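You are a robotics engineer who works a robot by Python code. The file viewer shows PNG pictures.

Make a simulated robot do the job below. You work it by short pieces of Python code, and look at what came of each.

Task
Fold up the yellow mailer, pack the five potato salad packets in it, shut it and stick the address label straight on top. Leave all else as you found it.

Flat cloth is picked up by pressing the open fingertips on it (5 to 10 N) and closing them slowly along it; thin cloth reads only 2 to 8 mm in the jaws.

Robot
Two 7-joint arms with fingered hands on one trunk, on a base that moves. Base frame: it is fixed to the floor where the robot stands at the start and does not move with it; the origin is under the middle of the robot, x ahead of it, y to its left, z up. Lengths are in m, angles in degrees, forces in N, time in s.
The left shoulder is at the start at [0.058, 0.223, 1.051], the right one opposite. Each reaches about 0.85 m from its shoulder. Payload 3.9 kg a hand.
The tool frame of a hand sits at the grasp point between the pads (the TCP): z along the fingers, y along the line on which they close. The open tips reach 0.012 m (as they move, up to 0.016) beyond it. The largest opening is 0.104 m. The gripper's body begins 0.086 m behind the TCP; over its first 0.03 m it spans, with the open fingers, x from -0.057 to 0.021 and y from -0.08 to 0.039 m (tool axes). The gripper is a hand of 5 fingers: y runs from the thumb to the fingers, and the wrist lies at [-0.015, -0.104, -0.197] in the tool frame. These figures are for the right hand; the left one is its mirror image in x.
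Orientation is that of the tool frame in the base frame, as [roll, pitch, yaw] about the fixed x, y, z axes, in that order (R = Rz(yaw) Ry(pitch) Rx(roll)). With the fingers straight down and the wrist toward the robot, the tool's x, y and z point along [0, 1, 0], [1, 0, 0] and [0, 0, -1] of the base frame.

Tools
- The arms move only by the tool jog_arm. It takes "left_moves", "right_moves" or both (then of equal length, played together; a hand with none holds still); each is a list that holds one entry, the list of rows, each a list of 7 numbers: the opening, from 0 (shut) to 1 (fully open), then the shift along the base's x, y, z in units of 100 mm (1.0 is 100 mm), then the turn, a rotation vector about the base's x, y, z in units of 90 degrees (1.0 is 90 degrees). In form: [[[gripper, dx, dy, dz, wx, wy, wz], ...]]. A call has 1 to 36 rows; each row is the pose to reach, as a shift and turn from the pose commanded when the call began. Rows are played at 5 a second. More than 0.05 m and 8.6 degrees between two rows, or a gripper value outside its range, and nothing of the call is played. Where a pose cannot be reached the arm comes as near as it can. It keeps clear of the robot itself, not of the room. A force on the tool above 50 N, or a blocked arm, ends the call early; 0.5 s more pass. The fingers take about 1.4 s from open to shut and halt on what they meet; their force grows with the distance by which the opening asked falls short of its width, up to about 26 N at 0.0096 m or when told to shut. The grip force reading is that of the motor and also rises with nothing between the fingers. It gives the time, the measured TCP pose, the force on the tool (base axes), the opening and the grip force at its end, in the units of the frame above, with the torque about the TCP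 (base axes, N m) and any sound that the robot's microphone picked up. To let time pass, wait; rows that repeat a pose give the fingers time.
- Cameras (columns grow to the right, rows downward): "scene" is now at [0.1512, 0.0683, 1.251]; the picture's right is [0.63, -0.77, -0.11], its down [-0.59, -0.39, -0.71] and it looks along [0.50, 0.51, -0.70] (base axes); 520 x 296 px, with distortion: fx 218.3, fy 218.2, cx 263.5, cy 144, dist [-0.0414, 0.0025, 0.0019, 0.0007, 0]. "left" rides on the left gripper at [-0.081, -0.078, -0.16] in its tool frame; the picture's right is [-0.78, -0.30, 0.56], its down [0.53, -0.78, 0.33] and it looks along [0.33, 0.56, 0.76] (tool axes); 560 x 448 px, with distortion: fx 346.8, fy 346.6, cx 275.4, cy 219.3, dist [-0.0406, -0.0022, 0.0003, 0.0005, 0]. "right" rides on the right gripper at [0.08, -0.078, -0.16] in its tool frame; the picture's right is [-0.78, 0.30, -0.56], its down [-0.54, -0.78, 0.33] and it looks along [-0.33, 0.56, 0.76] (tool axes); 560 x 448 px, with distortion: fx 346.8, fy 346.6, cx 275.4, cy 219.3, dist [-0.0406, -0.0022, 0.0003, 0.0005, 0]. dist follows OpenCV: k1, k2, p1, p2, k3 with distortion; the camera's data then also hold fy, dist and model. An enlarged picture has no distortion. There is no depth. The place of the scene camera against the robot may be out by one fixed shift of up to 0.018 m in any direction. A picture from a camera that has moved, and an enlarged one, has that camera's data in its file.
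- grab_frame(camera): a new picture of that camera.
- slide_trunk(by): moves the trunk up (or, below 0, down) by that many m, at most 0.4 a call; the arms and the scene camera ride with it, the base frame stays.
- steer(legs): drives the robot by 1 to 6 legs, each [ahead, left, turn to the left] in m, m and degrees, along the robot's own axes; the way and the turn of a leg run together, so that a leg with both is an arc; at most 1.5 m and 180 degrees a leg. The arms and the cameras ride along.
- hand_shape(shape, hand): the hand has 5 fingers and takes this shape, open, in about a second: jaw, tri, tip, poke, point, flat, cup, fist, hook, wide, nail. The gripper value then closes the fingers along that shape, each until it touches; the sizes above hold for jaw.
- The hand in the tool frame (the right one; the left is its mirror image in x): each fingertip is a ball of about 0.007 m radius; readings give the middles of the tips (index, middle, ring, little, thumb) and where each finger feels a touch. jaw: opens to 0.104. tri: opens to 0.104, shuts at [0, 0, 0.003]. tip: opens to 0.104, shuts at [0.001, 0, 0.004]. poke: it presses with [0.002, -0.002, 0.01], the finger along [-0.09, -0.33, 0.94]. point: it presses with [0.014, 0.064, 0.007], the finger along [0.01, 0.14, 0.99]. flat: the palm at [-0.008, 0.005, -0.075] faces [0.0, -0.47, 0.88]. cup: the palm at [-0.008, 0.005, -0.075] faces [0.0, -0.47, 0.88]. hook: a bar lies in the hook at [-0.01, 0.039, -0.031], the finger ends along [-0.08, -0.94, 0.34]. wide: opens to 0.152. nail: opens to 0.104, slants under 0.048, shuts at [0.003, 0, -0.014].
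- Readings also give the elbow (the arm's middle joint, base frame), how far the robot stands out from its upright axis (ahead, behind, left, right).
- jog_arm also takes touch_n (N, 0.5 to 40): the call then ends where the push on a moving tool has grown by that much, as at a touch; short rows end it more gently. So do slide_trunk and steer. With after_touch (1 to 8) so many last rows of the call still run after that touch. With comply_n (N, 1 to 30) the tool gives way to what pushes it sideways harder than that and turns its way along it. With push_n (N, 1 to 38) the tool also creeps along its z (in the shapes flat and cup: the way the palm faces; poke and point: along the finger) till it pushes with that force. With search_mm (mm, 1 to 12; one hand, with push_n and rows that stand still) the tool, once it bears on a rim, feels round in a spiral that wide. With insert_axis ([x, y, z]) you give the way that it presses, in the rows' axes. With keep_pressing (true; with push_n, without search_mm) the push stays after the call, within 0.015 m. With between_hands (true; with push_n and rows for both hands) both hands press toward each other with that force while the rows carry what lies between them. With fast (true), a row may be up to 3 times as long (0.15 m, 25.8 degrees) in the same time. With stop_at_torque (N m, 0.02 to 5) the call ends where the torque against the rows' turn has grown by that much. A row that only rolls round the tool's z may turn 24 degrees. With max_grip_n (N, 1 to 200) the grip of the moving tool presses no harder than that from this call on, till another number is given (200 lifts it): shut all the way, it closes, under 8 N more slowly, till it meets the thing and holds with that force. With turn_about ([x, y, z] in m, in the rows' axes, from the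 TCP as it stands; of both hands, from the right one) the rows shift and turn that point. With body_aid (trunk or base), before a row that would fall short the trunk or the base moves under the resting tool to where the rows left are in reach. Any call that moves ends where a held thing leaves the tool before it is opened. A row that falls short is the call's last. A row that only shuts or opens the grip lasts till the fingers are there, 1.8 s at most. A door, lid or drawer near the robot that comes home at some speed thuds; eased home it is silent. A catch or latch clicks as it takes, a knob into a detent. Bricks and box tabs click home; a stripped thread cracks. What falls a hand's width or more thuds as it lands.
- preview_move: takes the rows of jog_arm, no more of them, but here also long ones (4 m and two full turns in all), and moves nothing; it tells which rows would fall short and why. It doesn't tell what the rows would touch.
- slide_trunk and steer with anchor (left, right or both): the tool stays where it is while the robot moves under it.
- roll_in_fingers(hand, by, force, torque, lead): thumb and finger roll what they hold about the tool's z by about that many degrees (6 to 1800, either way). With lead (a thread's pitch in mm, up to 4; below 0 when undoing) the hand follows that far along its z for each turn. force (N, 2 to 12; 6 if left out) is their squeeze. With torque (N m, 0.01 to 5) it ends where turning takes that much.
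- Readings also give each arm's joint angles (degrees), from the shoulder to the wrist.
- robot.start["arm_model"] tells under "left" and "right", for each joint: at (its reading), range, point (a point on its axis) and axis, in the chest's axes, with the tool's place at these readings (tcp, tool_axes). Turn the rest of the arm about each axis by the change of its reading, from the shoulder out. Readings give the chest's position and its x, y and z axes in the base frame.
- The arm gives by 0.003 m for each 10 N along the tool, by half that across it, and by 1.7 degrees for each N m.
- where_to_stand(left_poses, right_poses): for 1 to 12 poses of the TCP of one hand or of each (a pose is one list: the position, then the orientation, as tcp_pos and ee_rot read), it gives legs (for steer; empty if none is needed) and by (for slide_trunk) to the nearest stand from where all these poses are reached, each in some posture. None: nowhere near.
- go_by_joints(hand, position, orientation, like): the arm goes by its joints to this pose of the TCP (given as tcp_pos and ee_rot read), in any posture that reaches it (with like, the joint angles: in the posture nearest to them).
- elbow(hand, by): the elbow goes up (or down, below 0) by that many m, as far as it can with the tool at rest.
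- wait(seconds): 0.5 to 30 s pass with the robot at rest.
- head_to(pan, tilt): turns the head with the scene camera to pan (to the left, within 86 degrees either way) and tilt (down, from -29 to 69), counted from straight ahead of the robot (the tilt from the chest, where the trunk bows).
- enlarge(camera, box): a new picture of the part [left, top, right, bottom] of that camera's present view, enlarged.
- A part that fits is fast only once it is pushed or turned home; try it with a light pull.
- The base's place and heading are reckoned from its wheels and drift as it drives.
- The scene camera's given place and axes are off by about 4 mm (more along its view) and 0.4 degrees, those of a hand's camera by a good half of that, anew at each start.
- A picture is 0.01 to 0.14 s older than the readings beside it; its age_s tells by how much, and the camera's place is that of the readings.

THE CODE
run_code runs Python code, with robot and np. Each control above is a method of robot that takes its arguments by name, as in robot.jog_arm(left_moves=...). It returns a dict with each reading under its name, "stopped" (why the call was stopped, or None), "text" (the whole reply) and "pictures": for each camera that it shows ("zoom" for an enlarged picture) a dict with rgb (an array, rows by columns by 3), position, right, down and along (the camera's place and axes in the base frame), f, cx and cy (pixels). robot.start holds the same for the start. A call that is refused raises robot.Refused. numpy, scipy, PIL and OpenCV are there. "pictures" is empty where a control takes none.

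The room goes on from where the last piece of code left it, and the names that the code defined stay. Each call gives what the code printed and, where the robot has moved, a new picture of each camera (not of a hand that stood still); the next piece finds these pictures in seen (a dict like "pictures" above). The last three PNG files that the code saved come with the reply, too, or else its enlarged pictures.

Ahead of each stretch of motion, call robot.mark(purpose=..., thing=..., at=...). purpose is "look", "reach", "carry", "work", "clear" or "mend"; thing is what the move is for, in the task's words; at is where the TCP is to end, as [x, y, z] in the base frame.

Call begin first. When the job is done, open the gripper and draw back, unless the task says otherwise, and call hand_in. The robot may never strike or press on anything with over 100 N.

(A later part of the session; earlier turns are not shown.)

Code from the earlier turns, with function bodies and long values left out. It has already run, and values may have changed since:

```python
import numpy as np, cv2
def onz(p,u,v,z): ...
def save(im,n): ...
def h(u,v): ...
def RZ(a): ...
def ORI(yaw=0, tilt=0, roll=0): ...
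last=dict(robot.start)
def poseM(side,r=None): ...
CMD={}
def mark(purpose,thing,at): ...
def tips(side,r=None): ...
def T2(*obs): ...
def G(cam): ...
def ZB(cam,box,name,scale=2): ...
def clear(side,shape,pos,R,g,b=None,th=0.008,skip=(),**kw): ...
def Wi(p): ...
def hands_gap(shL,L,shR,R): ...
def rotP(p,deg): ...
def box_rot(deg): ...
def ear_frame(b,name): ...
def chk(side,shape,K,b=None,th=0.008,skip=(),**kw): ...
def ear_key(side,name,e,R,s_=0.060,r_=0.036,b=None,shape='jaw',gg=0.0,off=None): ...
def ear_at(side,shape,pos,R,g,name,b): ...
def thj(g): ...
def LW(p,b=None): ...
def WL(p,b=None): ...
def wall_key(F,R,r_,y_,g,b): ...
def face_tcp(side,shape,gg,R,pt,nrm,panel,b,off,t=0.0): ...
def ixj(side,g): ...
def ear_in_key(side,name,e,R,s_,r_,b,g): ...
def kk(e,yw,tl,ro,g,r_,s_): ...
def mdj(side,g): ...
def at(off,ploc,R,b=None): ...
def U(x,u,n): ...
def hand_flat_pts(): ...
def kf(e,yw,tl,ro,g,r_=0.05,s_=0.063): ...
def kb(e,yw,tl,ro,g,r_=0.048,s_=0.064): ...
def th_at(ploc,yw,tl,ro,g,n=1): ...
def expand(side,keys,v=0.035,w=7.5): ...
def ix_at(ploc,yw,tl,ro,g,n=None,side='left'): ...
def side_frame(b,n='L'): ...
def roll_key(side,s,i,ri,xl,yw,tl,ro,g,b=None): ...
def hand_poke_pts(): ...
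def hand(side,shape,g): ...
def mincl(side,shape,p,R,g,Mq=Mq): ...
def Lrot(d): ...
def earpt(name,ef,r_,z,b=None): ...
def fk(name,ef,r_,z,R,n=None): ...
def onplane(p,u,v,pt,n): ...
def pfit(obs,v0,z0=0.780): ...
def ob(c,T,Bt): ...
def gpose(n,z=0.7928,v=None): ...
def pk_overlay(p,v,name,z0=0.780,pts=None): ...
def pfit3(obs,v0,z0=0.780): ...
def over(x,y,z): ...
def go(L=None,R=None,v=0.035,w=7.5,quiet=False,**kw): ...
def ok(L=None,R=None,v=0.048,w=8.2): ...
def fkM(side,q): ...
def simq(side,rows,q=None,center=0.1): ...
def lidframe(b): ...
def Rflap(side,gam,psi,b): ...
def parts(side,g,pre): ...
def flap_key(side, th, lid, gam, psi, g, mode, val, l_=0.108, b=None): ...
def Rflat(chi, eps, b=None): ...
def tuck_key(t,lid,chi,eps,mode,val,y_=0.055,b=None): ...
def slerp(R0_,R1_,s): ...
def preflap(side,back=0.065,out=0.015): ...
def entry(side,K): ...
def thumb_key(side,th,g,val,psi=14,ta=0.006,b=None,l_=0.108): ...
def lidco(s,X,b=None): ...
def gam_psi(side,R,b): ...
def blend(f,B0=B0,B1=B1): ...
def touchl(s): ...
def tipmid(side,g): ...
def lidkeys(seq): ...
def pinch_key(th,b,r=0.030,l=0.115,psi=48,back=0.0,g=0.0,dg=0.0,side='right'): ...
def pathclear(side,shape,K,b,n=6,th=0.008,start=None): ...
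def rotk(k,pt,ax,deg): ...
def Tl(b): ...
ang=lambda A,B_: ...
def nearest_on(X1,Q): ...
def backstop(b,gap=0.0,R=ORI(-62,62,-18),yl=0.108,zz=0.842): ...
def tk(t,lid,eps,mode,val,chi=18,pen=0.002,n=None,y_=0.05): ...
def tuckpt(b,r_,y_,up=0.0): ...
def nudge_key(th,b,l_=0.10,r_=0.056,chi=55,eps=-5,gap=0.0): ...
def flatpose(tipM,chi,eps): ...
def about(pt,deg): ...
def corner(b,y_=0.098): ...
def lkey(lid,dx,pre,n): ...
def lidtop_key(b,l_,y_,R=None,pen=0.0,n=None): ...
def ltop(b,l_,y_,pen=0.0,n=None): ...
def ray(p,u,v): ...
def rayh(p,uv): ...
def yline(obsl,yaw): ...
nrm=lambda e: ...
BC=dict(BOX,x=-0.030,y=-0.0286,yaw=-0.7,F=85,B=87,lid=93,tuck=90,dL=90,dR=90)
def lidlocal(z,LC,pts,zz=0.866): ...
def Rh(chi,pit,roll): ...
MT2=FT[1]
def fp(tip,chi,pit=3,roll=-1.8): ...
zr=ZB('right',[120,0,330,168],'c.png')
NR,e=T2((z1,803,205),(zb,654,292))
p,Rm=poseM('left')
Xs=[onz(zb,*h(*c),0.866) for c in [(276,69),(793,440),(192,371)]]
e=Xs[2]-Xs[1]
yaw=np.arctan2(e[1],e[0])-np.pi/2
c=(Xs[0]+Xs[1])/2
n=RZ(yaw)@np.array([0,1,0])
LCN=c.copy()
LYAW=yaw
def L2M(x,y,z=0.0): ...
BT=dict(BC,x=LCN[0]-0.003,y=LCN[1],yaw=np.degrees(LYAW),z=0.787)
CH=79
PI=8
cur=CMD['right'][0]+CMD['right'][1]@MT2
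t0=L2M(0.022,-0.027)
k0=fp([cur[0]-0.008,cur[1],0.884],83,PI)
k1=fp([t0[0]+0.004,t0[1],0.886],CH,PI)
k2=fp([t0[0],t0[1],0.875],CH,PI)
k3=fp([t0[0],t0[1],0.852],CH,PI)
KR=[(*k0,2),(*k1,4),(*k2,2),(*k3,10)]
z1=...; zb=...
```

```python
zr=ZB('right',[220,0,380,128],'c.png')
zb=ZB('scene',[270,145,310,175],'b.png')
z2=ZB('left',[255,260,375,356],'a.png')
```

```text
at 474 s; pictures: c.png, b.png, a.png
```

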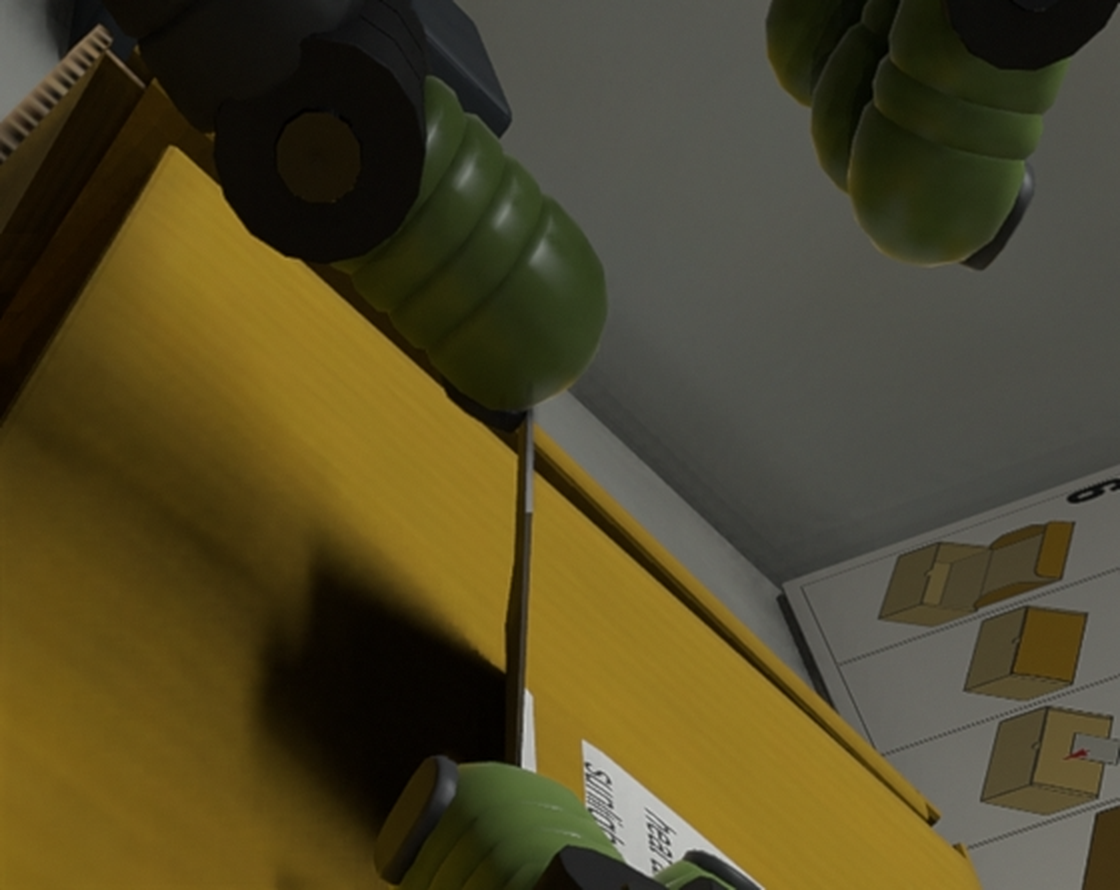

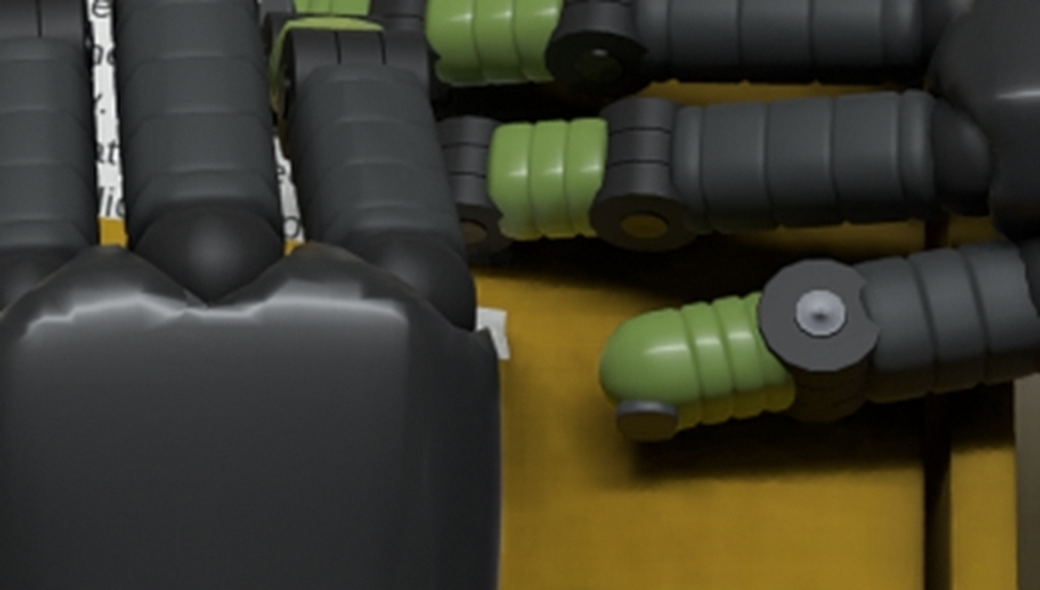

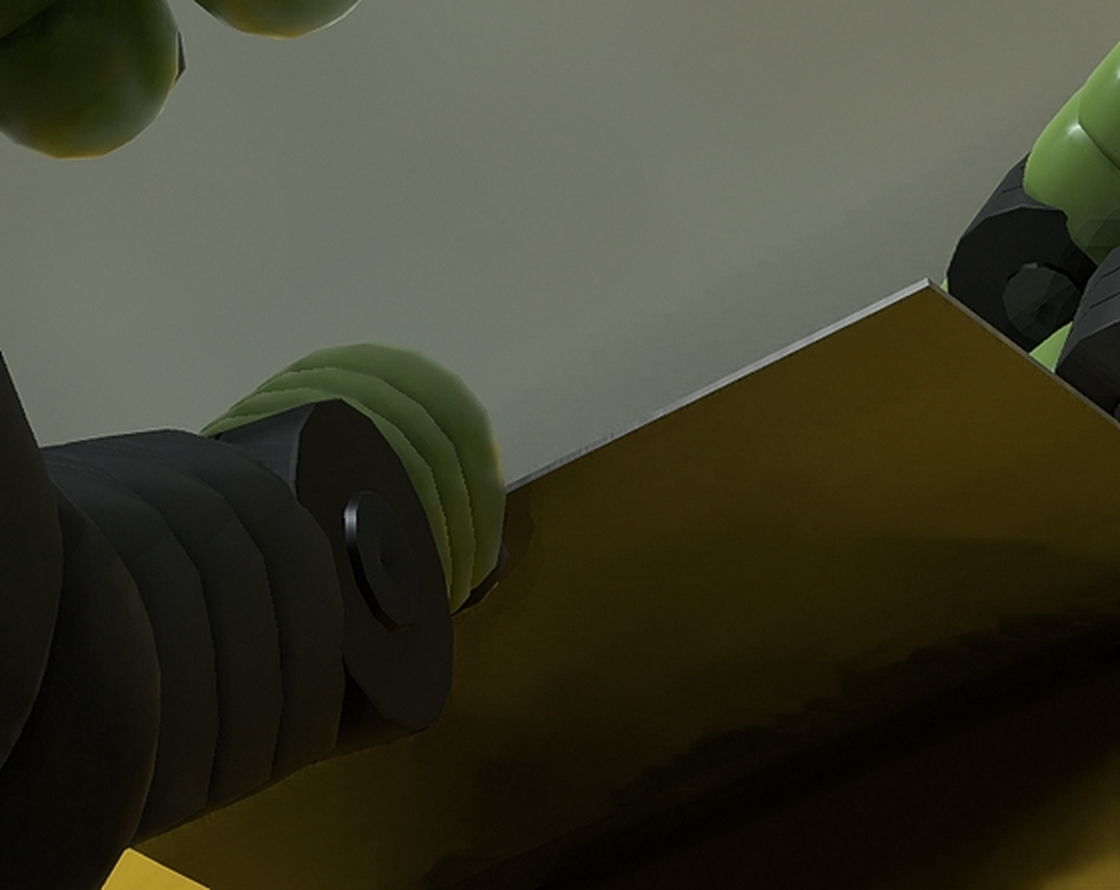

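```python
p0,R0_,g0=CMD['left']
KL=[(p0+np.array([-0.010,0.001,0.002]),R0_,0.2,3),(p0+np.array([-0.024,0.003,0.005]),R0_,0.2,2)]
print(pathclear('left','jaw',KL,BT,th=0.012))
if ok(L=KL):
    mark('clear','address label',KL[-1][0])
    r=go(L=KL,touch_n=5)
    zr=ZB('right',[200,0,400,160],'c.png')
    zb=ZB('scene',[205,118,335,205],'b.png')
    z1=ZB('left',[235,200,515,424],'a.png')
```

```text
{}
  off left [ 0.0029 -0.0017 -0.0024] 0.4
t 476.4 stopped None
left M [-0.1461 -0.0402  0.9176] [0.9, 62.0, -0.2] F [-0.1  0.8 -0.4] open 0.0228 grip 0.1 q [-1, 0, -54, 112, 90, 53, -108]
   index [-0.1348 -0.046   0.9302] thumb [-0.1524 -0.0412  0.8999]
   touch right [[-0.0823, -0.0588, 0.8632], [-0.0576, -0.0517, 0.8635], [-0.0383, -0.0663, 0.865], None, None]
at 476 s; pictures: scene, right, left, c.png, b.png, a.png
```

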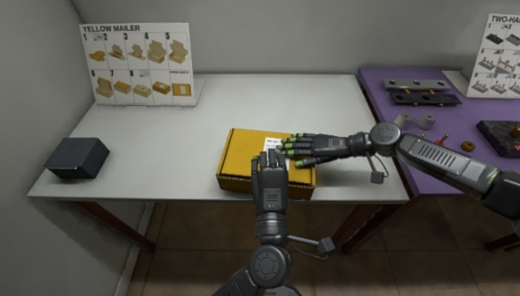

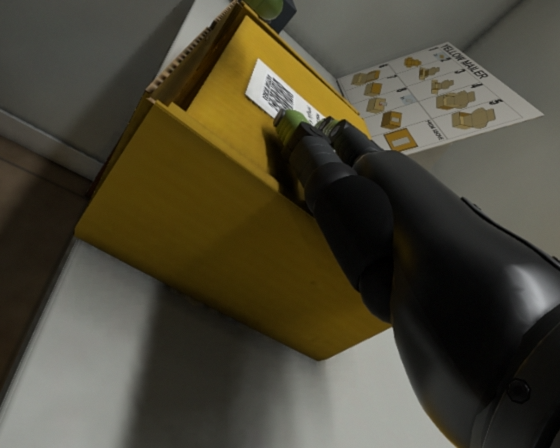

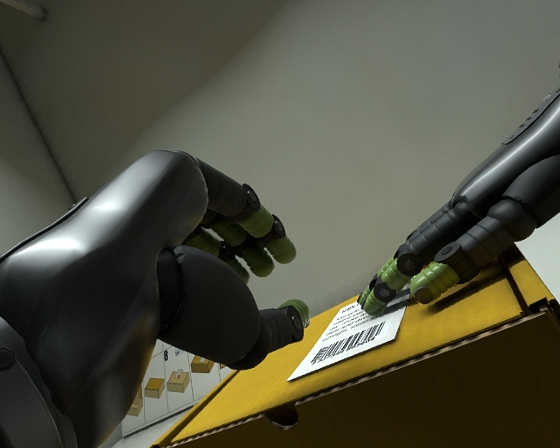

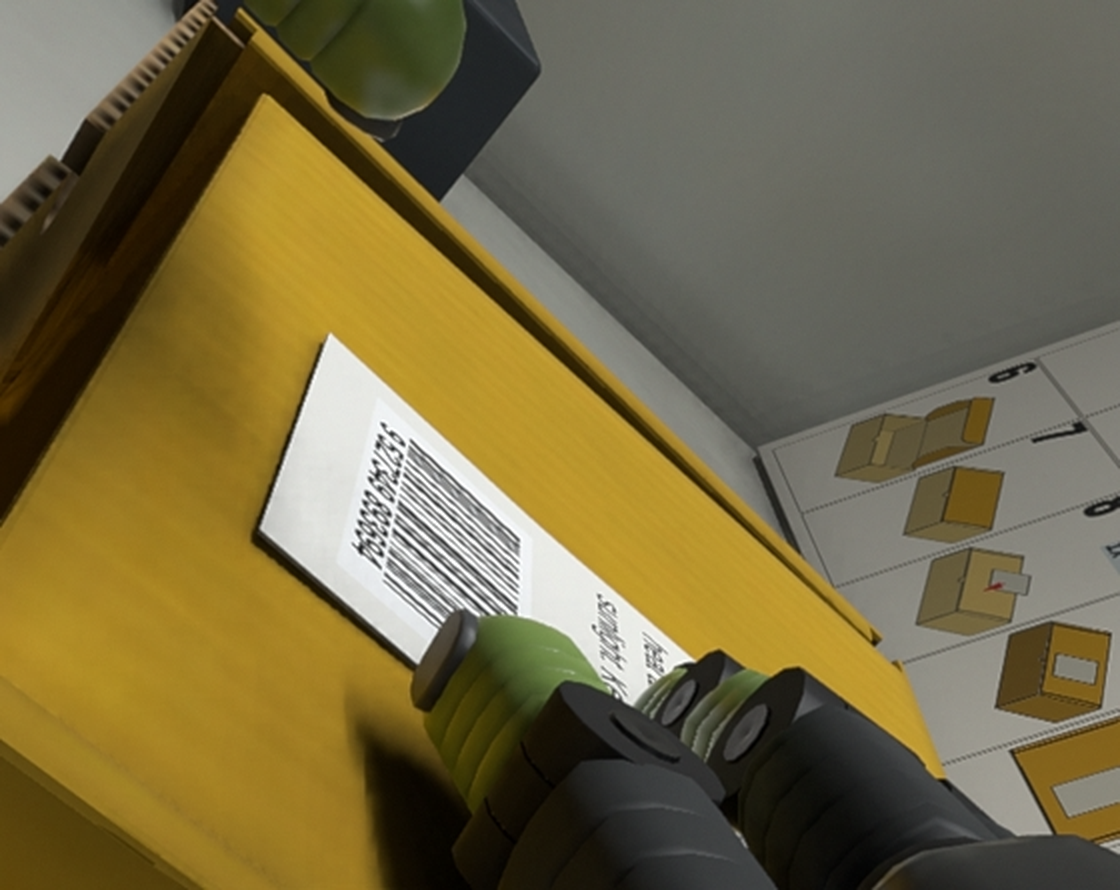

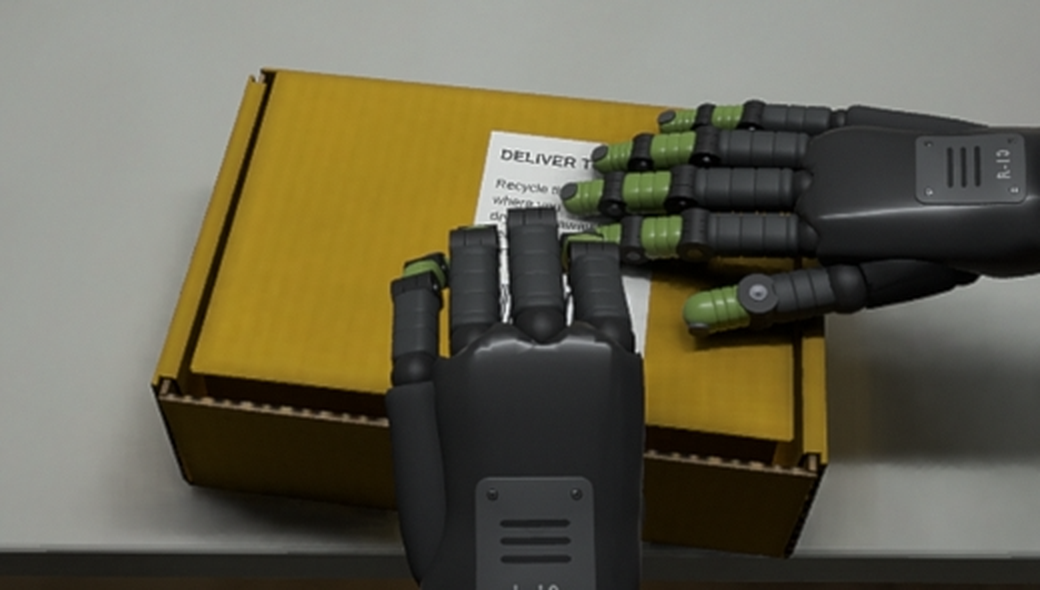

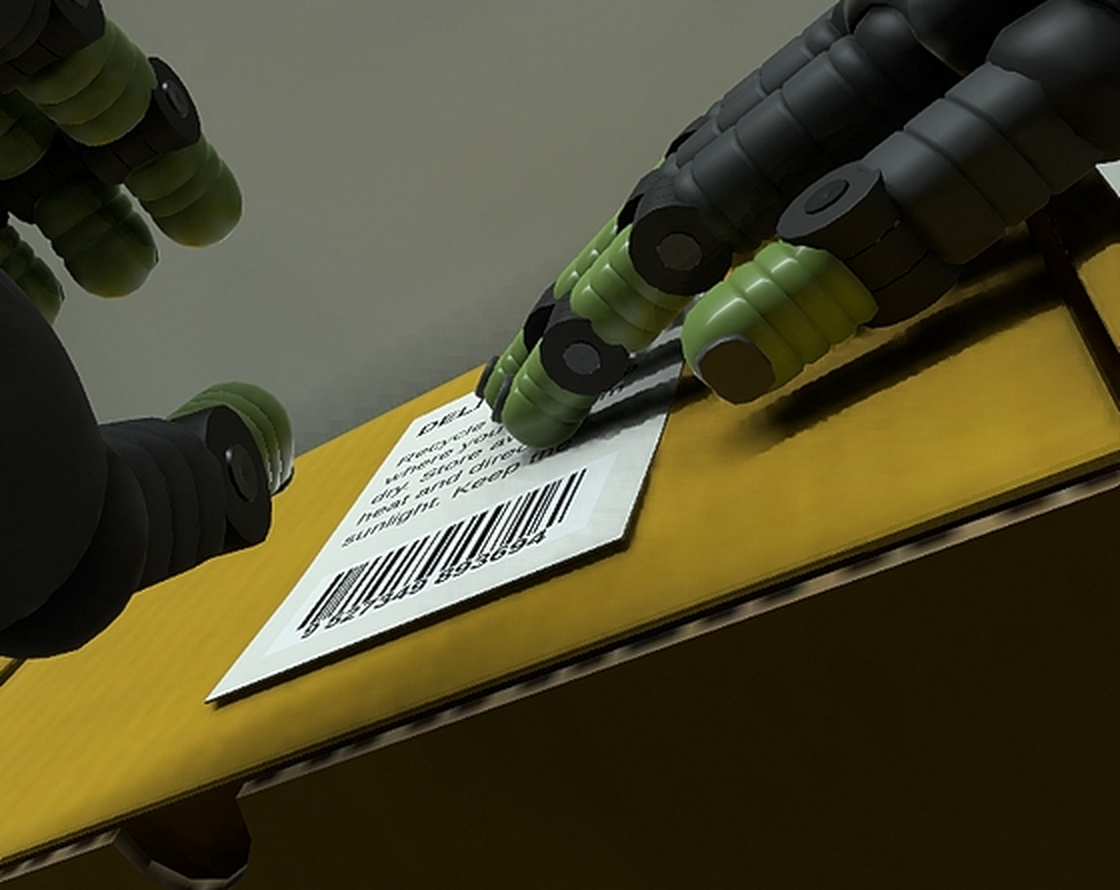

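```python
Lh=(np.array([-0.095,0.075,0.925]),ORI(-30,45,0),0.0)
KL=[(np.array([-0.15,-0.005,0.93]),ORI(-8,56,0),0.15,3),(*Lh,5)]
cur=CMD['right'][0]+CMD['right'][1]@MT2;print(cur)
CH=80;PI=8
def rt(x,y,z,ch=None): 
    q=L2M(x,y);return fp([q[0],q[1],z],CH if ch is None else ch,PI)
KR=[(*rt(0.020,-0.027,0.882),3),(*rt(-0.028,-0.038,0.884),4),(*rt(-0.028,-0.038,0.873),1)]
print(ok(L=KL,R=KR),pathclear('left','jaw',KL,BT,th=0.015),hands_gap('jaw',KL[0],'flat',KR[0]),hands_gap('jaw',Lh,'flat',KR[-1]),hands_gap('jaw',KL[0],'flat',KR[1]))
print(clear('right','flat',*rt(-0.028,-0.038,0.870),b=BT),clear('right','flat',*rt(0.03,0.008,0.871),b=BT),clear('right','flat',*rt(-0.028,0.008,0.870),b=BT))
print(ok(R=KR+[rt(0.03,-0.038,0.873),rt(0.03,0.008,0.873),rt(0.075,0.008,0.873)]))
```

```text
[-0.05793225 -0.05378039  0.87004407]
True {} ('ixtip', 'ixtip', 79) ('ixtip', 'mtip', 121) ('thtip', 'ixtip', 57)
{'front': ('thtip', 4), 'lid': ('mtip', -4), 'tuck': ('thtip', 4), 'sR': ('th1', 4), 'tR': ('th1', 5), 'iR': ('th1', 4)} {'back': ('ltip', 4), 'lid': ('mtip', -3)} {'front': ('thtip', 4), 'lid': ('mtip', -4), 'tuck': ('thtip', 4)}
True
at 476 s; pictures: scene
```

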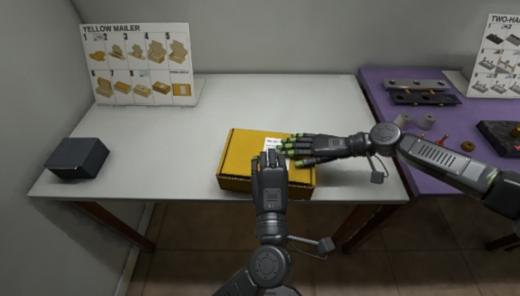

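```python
PI=12
KR=[(*rt(0.020,-0.027,0.882),3),(*rt(-0.026,-0.038,0.884),4),(*rt(-0.028,-0.038,0.870),2)]
mark('work','address label',KR[-1][0])
r=go(L=KL,R=KR)
print(tips('right',last).round(4))
p0,Rr,_=CMD['right']
d=RZ(LYAW)@np.array([1.,0,0])
K=[(p0,Rr,1.0,4),(p0+d*0.055,Rr,1.0,8)]
mark('work','address label',K[-1][0])
r=go(R=K,push_n=6)
print(tips('right',last).round(4))
zb=ZB('scene',[205,105,335,205],'b.png')
zr=ZB('right',[160,0,400,192],'c.png')
```

```text
off left [ 0.0049  0.0009 -0.0015] 0.4
  off right [-0.0019 -0.001  -0.0015] 1.4
t 479.6 stopped None
left M [-0.0901  0.0759  0.9235] [-29.7, 44.9, -0.1] F [ 0.3 -0.4 -0.2] open 0.0 grip 14.6 q [30, 48, -55, 127, 164, 37, -114]
   index [-0.0878  0.0672  0.9235] thumb [-0.0897  0.0761  0.9211]
right M [-0.1356 -0.1518  0.8207] [80.1, 14.7, -1.5] F [-0.   0.1  3.2] open 0.0 grip 0.0 q [66, 59, -87, 102, 118, -36, -64]
   index [-0.1337 -0.0627  0.8683] thumb [-0.1687 -0.1011  0.8798]
   touch right [[-0.1338, -0.064, 0.8627], [-0.1091, -0.0567, 0.8634], [-0.0889, -0.0707, 0.8632], None, None]
[[-0.1337 -0.0627  0.8683]
 [-0.109  -0.0568  0.868 ]
 [-0.0889 -0.0697  0.8695]
 [-0.0717 -0.0981  0.8761]
 [-0.1687 -0.1011  0.8798]]
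t 482.6 stopped None
right M [-0.083  -0.1571  0.8212] [80.6, 15.5, -1.8] F [-2.8 -1.1  6.4] open 0.0962 grip 0.0 q [65, 53, -82, 89, 123, -44, -72]
   index [-0.0827 -0.0697  0.8697] thumb [-0.117  -0.1076  0.8807]
   touch right [[-0.0825, -0.07, 0.8638], [-0.0575, -0.062, 0.8642], [-0.0377, -0.0761, 0.865], None, None]
[[-0.0827 -0.0697  0.8697]
 [-0.058  -0.0625  0.868 ]
 [-0.0378 -0.0758  0.8715]
 [-0.0201 -0.1035  0.8778]
 [-0.117  -0.1076  0.8807]]
at 483 s; pictures: scene, right, left, b.png, c.png
```

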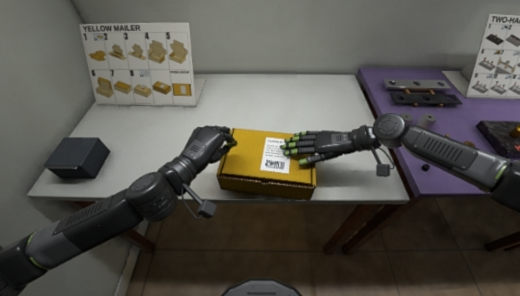

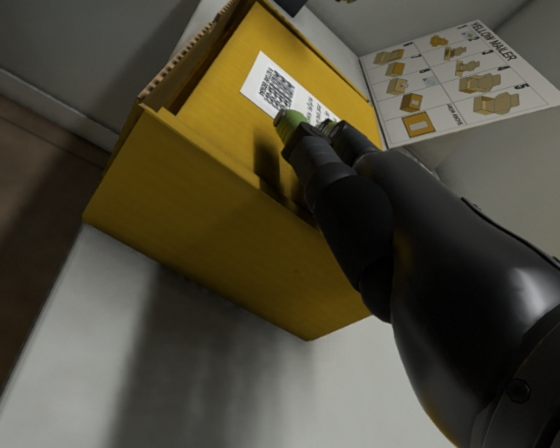

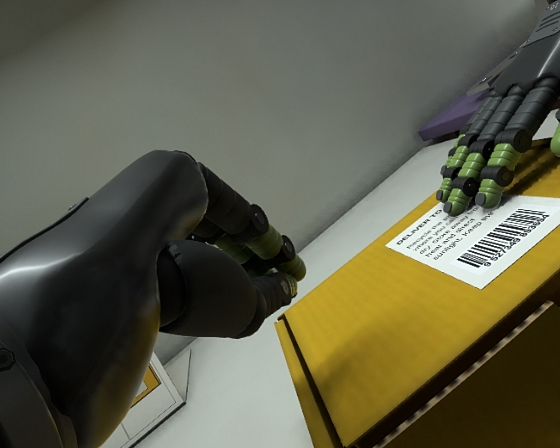

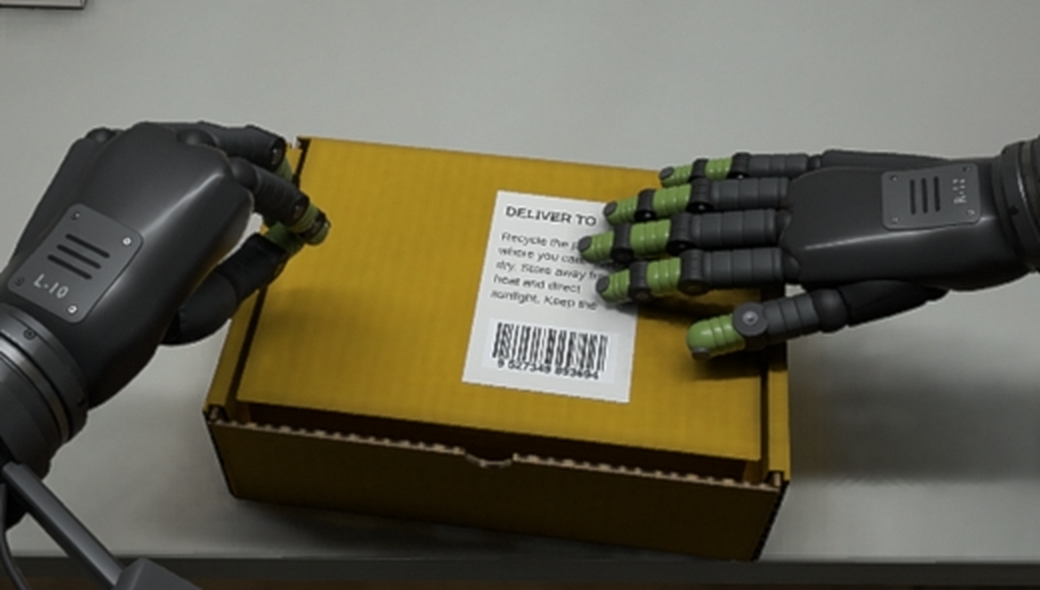

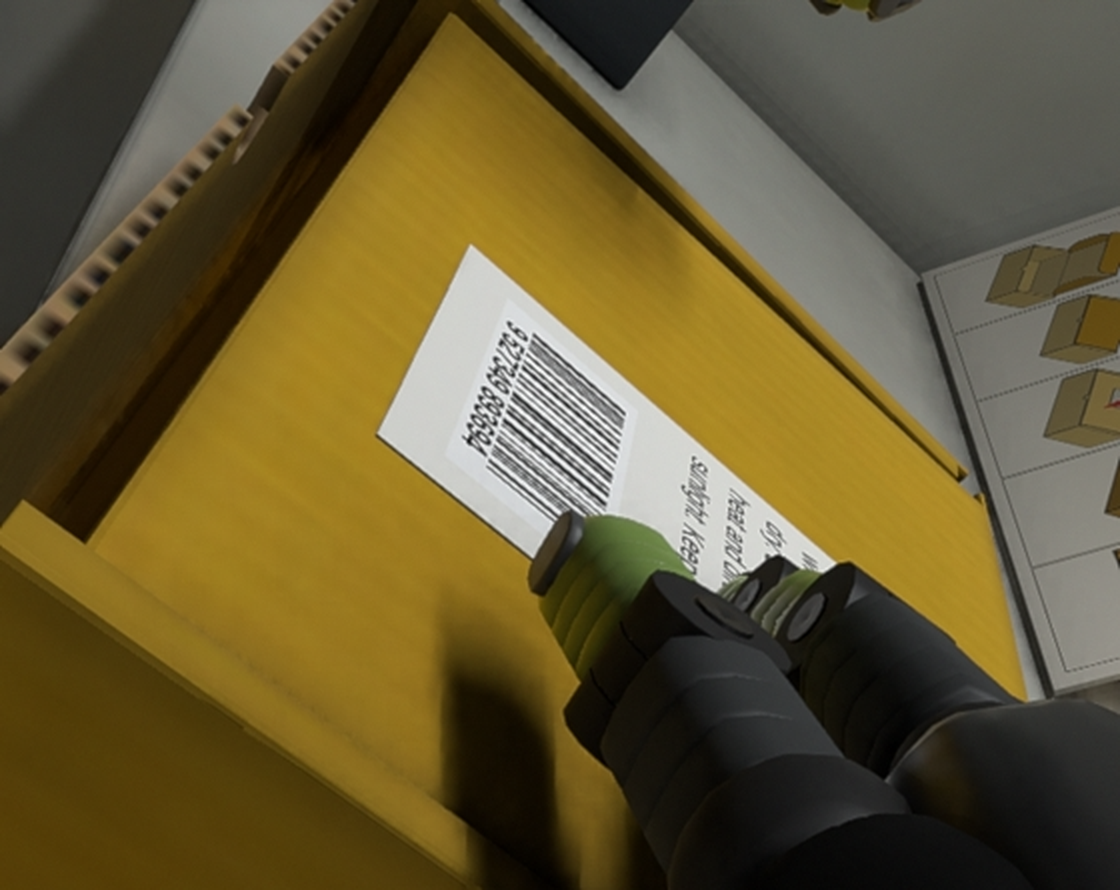

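```python
p0,Rr,_=CMD['right']
tl=RZ(-LYAW)@(tips('right',last)[1]-LCN);print(tl)
def wp(x,y): return (p0+RZ(LYAW)@np.array([x-tl[0],y-tl[1],0]),Rr,1.0)
K=[(*wp(0.032,-0.030),2),(*wp(0.032,0.008),5),(*wp(-0.028,0.008),8),(*wp(-0.028,-0.034),5)]
if ok(R=K):
    mark('work','address label',K[-1][0])
    r=go(R=K,push_n=5)
    print(tips('right',last).round(4))
    zb=ZB('scene',[205,105,335,205],'b.png')
    z1=ZB('left',[320,150,560,342],'a.png')
```

```text
[ 0.02315948 -0.03727377  0.00203683]
t 487.1 stopped None
right M [-0.1318 -0.1466  0.8233] [80.2, 14.7, -1.6] F [-0.3  1.8  3.8] open 0.0 grip 0.1 q [63, 58, -83, 102, 116, -38, -62]
   index [-0.1292 -0.0607  0.8684] thumb [-0.1651 -0.096   0.8823]
   touch right [[-0.1289, -0.0597, 0.8618], [-0.1059, -0.0527, 0.8631], None, None, None]
[[-0.1292 -0.0607  0.8684]
 [-0.1066 -0.052   0.8677]
 [-0.0848 -0.0641  0.8724]
 [-0.0681 -0.0928  0.8788]
 [-0.1651 -0.096   0.8823]]
at 487 s; pictures: scene, right, b.png, a.png
```

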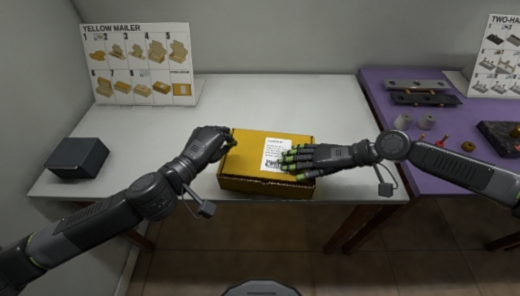

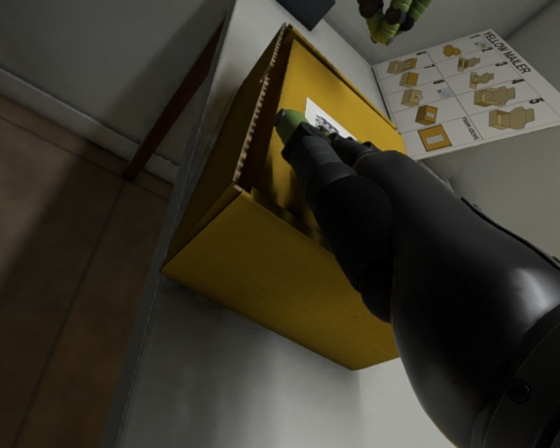

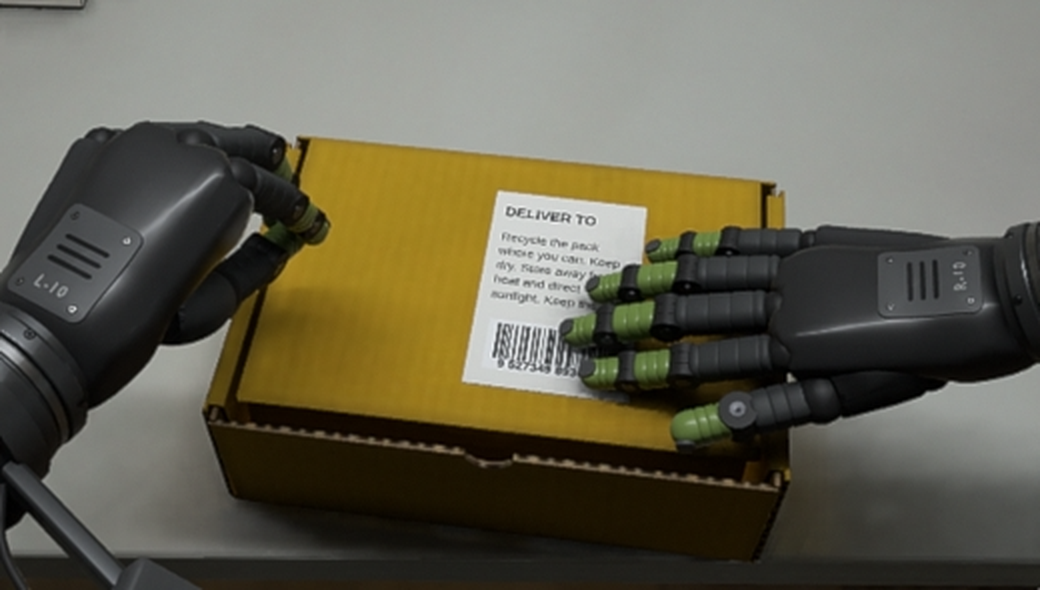

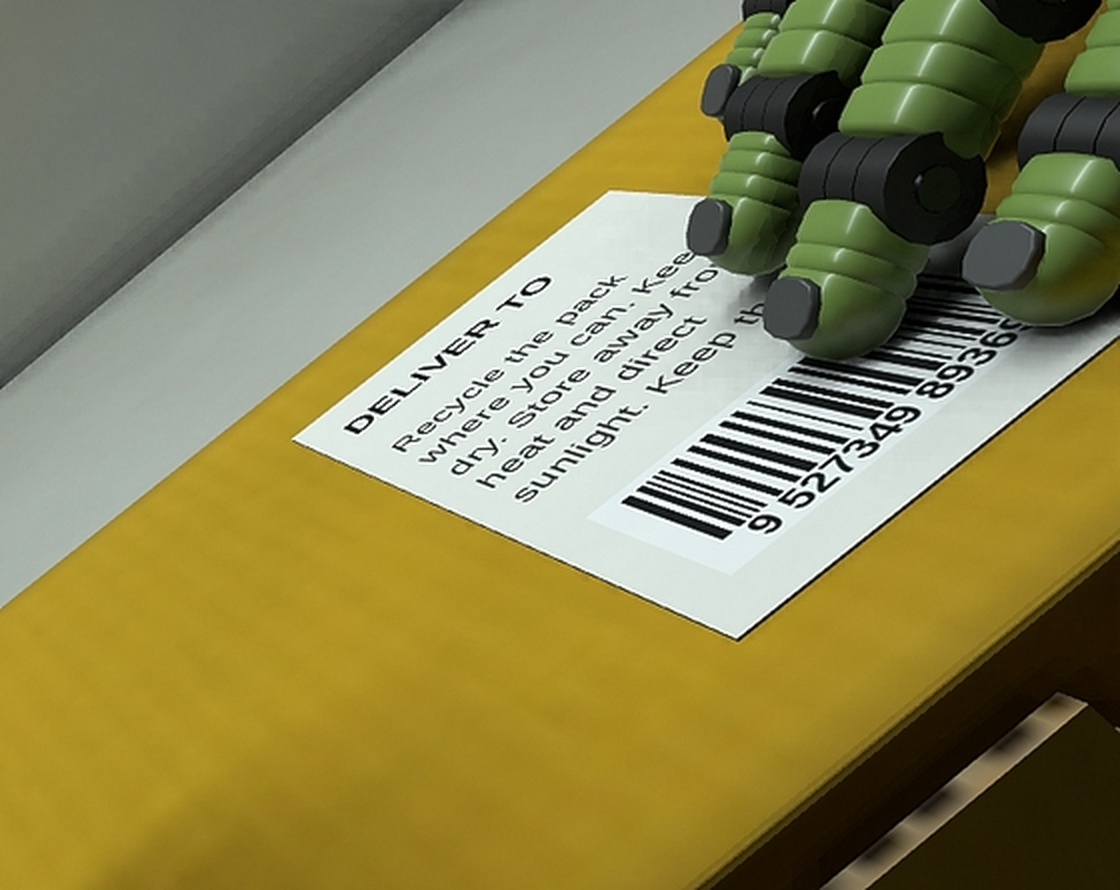

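```python
BT2=dict(BT,z=0.784)
for yw,pit in ((-15,55),(-20,55),(-25,55),(-30,50)):
    Rp=ORI(yw,pit,0)
    N_,P_,r_=hand('left','jaw',0.0);X=P_@Rp.T
    nloc=RZ(LYAW)@np.array([1.,0,0]);m=X[:,2]<0.028
    s=X@nloc+r_;s[~m]=-1;i=s.argmax()
    con=L2M(-0.088,-0.02);con[2]=0.838
    tcp=con-X[i]-nloc*r_[i];tcp[2]=0.836
    KL=[(np.array([-0.175,0.035,0.915]),ORI((yw-30)/2,(pit+45)/2,0),0.0),(tcp-nloc*0.025+np.array([0,0.005,0.03]),Rp,0.0),(tcp-nloc*0.012,Rp,0.0),(tcp+nloc*0.045,Rp,0.0)]
    print(yw,pit,N_[i],X[i].round(3),tcp.round(3),pathclear('left','jaw',KL[:3],BT2,th=0.01),clear('left','jaw',*KL[-1],b=dict(BT2,x=BT2['x']+0.06)),ok(L=KL))
KR=[(*rt(-0.028,-0.040,0.892),2),(*fp([-0.13,-0.16,0.93],70,12),4),(*fp([-0.16,-0.24,0.95],58,12),4)]
print(ok(R=KR))
```

```text
-15 55 mtip [0.008 0.009 0.001] [-0.181 -0.041  0.836] {} {} True
-20 55 rtip [0.012 0.026 0.003] [-0.185 -0.057  0.836] {} {} True
-25 55 rtip [0.014 0.024 0.003] [-0.187 -0.056  0.836] {} {} True
-30 50 rtip [0.016 0.023 0.003] [-0.189 -0.055  0.836] {} {} True
True
at 487 s; pictures: scene
```

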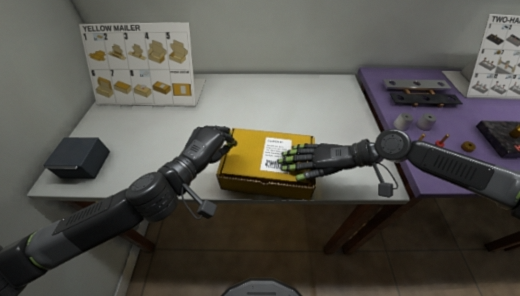

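```python
Rp=ORI(-20,55,0);tcp=np.array([-0.184,-0.050,0.836])
KL=[(np.array([-0.175,0.045,0.92]),ORI(-25,50,0),0.0,4),(tcp-nloc*0.025+np.array([0,0.015,0.03]),Rp,0.0,4),(tcp-nloc*0.012,Rp,0.0,2)]
KP=[(tcp+nloc*0.045,Rp,0.0,7)]
print(hands_gap('jaw',KL[0],'flat',KR[0]),hands_gap('jaw',KL[1],'flat',KR[1]),hands_gap('jaw',KP[0],'flat',KR[2]),pathclear('left','jaw',KL,BT2,th=0.01))
if ok(L=KL,R=KR):
    mark('mend','yellow mailer',KP[0][0])
    r=go(L=KL,R=KR)
    if r['stopped'] is None:
        r=go(L=KP,touch_n=10)
    zb=ZB('scene',[205,105,335,205],'b.png')
    zr=ZB('right',[0,0,400,320],'c.png')
```

```text
('ixtip', 'ixtip', 101) ('ix1', 'ixtip', 130) ('ix2', 'ixtip', 179) {}
  off left [ 0.0048 -0.0021 -0.0017] 0.2
  off right [ 0.0011 -0.0025 -0.0025] 0.5
t 490.6 stopped None
left M [-0.1911 -0.0507  0.8343] [-19.8, 55.1, 0.1] F [0.5 0.1 0.1] open 0.0 grip 15.0 q [5, 20, -65, 114, 103, 48, -96]
   index [-0.1874 -0.0589  0.8354] thumb [-0.1902 -0.0512  0.8324]
right M [-0.217  -0.3199  0.8997] [58.3, 15.5, -1.6] F [ 0.1 -0.   0.3] open 0.0961 grip 0.1 q [57, 98, -78, 120, 136, -32, -72]
   index [-0.1835 -0.2395  0.9492] thumb [-0.2296 -0.2613  0.9594]
  off left [ 0.003  -0.0005  0.0003] 0.3
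t 493.3 stopped None
left M [-0.1363 -0.0558  0.8363] [-19.8, 55.1, 0.1] F [-0.8 -0.5  0.4] open 0.0 grip 14.8 q [11, 18, -62, 108, 109, 44, -97]
   index [-0.1326 -0.0639  0.8374] thumb [-0.1356 -0.0547  0.8346]
   touch left [None, None, [-0.1184, -0.0298, 0.8562], None, None]
at 493 s; pictures: scene, right, left, b.png, c.png
```

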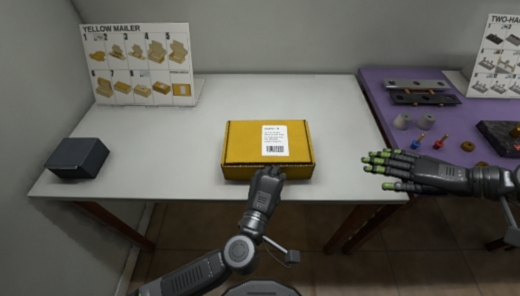

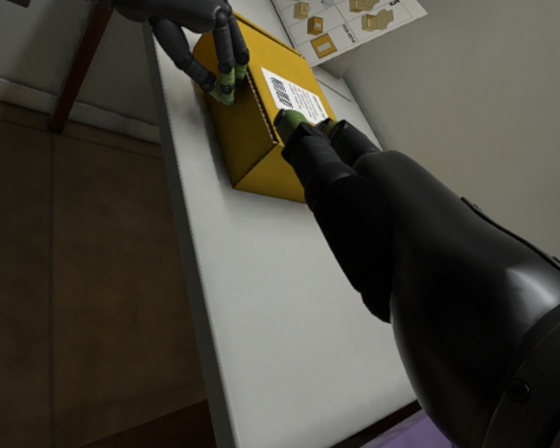

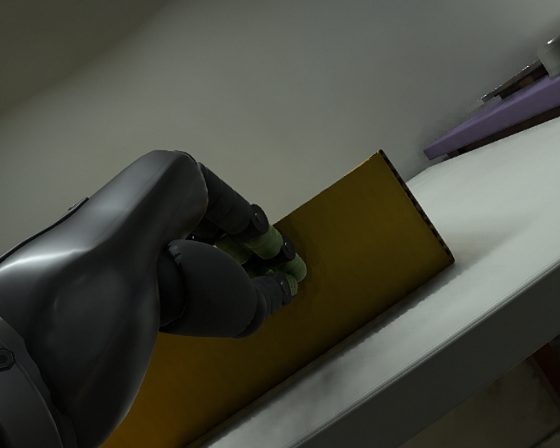

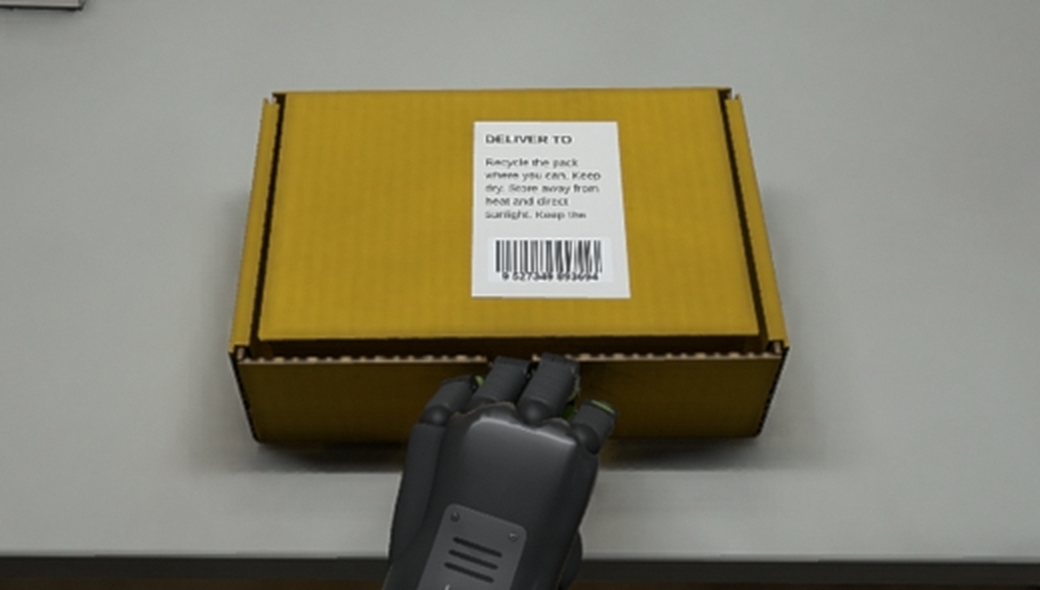

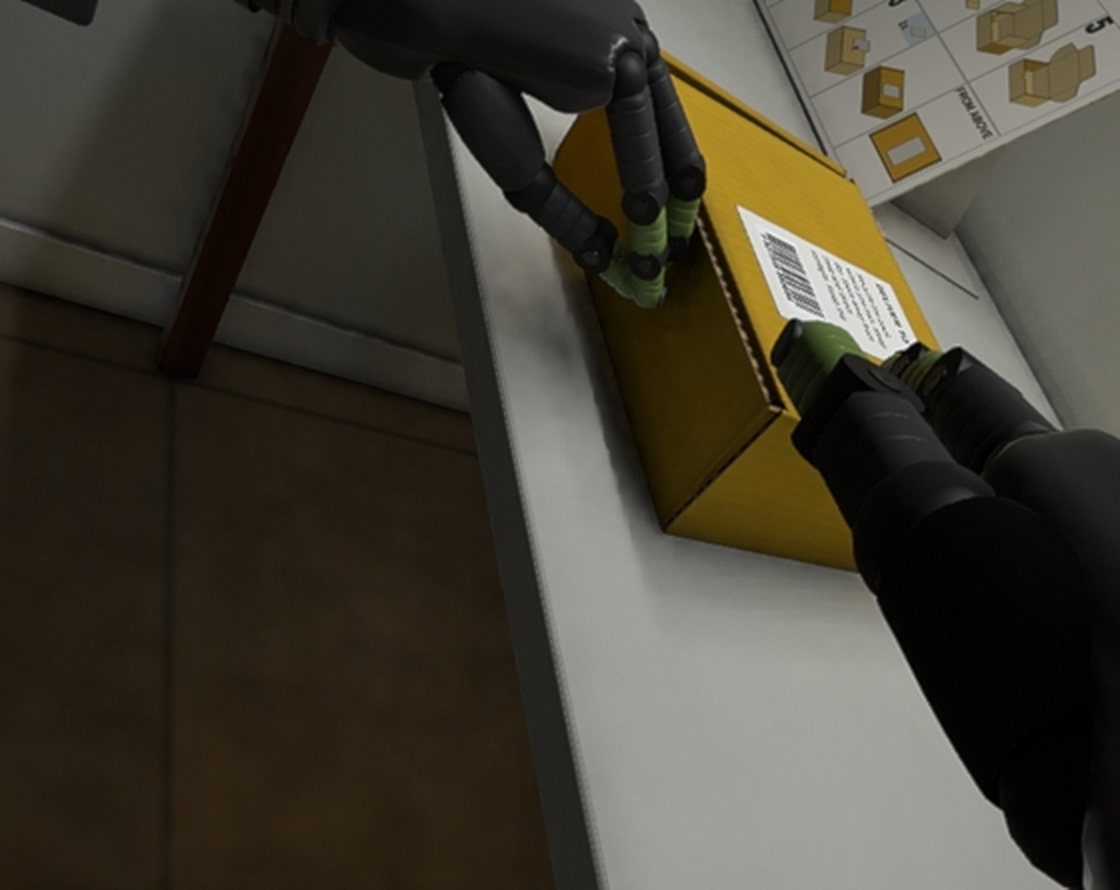

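```python
p0=CMD['left'][0]
KL=[(p0+np.array([-0.025,0.008,0.008]),Rp,0.0,2),(np.array([-0.195,0.04,0.90]),ORI(-20,55,0),0.4,4),(np.array([-0.20,0.20,0.96]),ORI(-15,55,0),1.0,5)]
BF=dict(BC,x=-0.033,y=-0.022,yaw=0.5,z=0.784)
print(pathclear('left','jaw',KL[1:],BF,th=0.02,start=KL[0][:3]))
if ok(L=KL):
    mark('clear','yellow mailer',KL[-1][0])
    r=go(L=KL)
    zb=ZB('scene',[212,112,326,190],'b.png')
    zr=ZB('right',[160,0,400,220],'c.png')
    ps=G('scene');save(cv2.resize(ps['rgb'],None,fx=2,fy=2,interpolation=cv2.INTER_CUBIC),'a.png')
```

```text
{}
left hand would fall short: row 10, 11 (row 10: joint 4 at its end (1 is at the shoulder); short by 0.02 m and 1.0 degrees; the last pose is in reach with the trunk moved by 0.05 m; with body_aid the robot looks for a place from which the rows are in reach)
left fingertips at the last pose, as now bent (base frame): [[0.374, 0.313, 0.96], [0.369, 0.33, 0.96], [0.363, 0.345, 0.961], [0.352, 0.359, 0.969], [0.367, 0.32, 0.956]]
at 493 s; pictures: scene
```

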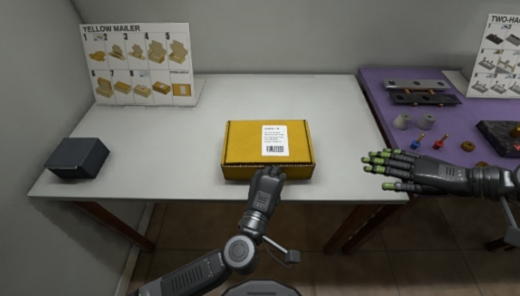

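```python
KL=[(p0+np.array([-0.025,0.008,0.008]),Rp,0.0,2),(np.array([-0.19,0.06,0.885]),ORI(-17,60,0),0.4,4),(np.array([-0.175,0.25,0.92]),ORI(-8,66,0),1.0,5)]
print(pathclear('left','jaw',KL[1:],BF,th=0.02,start=KL[0][:3]))
if ok(L=KL):
    mark('clear','yellow mailer',KL[-1][0])
    r=go(L=KL)
    zb=ZB('scene',[212,112,326,190],'b.png')
    zr=ZB('right',[160,0,400,220],'c.png')
    ps=G('scene');save(cv2.resize(ps['rgb'],None,fx=2,fy=2,interpolation=cv2.INTER_CUBIC),'a.png')
```

```text
{}
  off left [ 0.0057 -0.0028 -0.0004] 0.5
t 496.8 stopped None
left M [-0.1693  0.2472  0.9196] [-7.5, 66.2, -0.1] F [ 0.2 -0.3  0.7] open 0.0981 grip 0.0 q [-8, 68, -44, 130, 94, 60, -56]
   index [-0.1443  0.2377  0.9732] thumb [-0.1913  0.2501  0.8651]
at 497 s; pictures: scene, left, b.png, c.png, a.png
```

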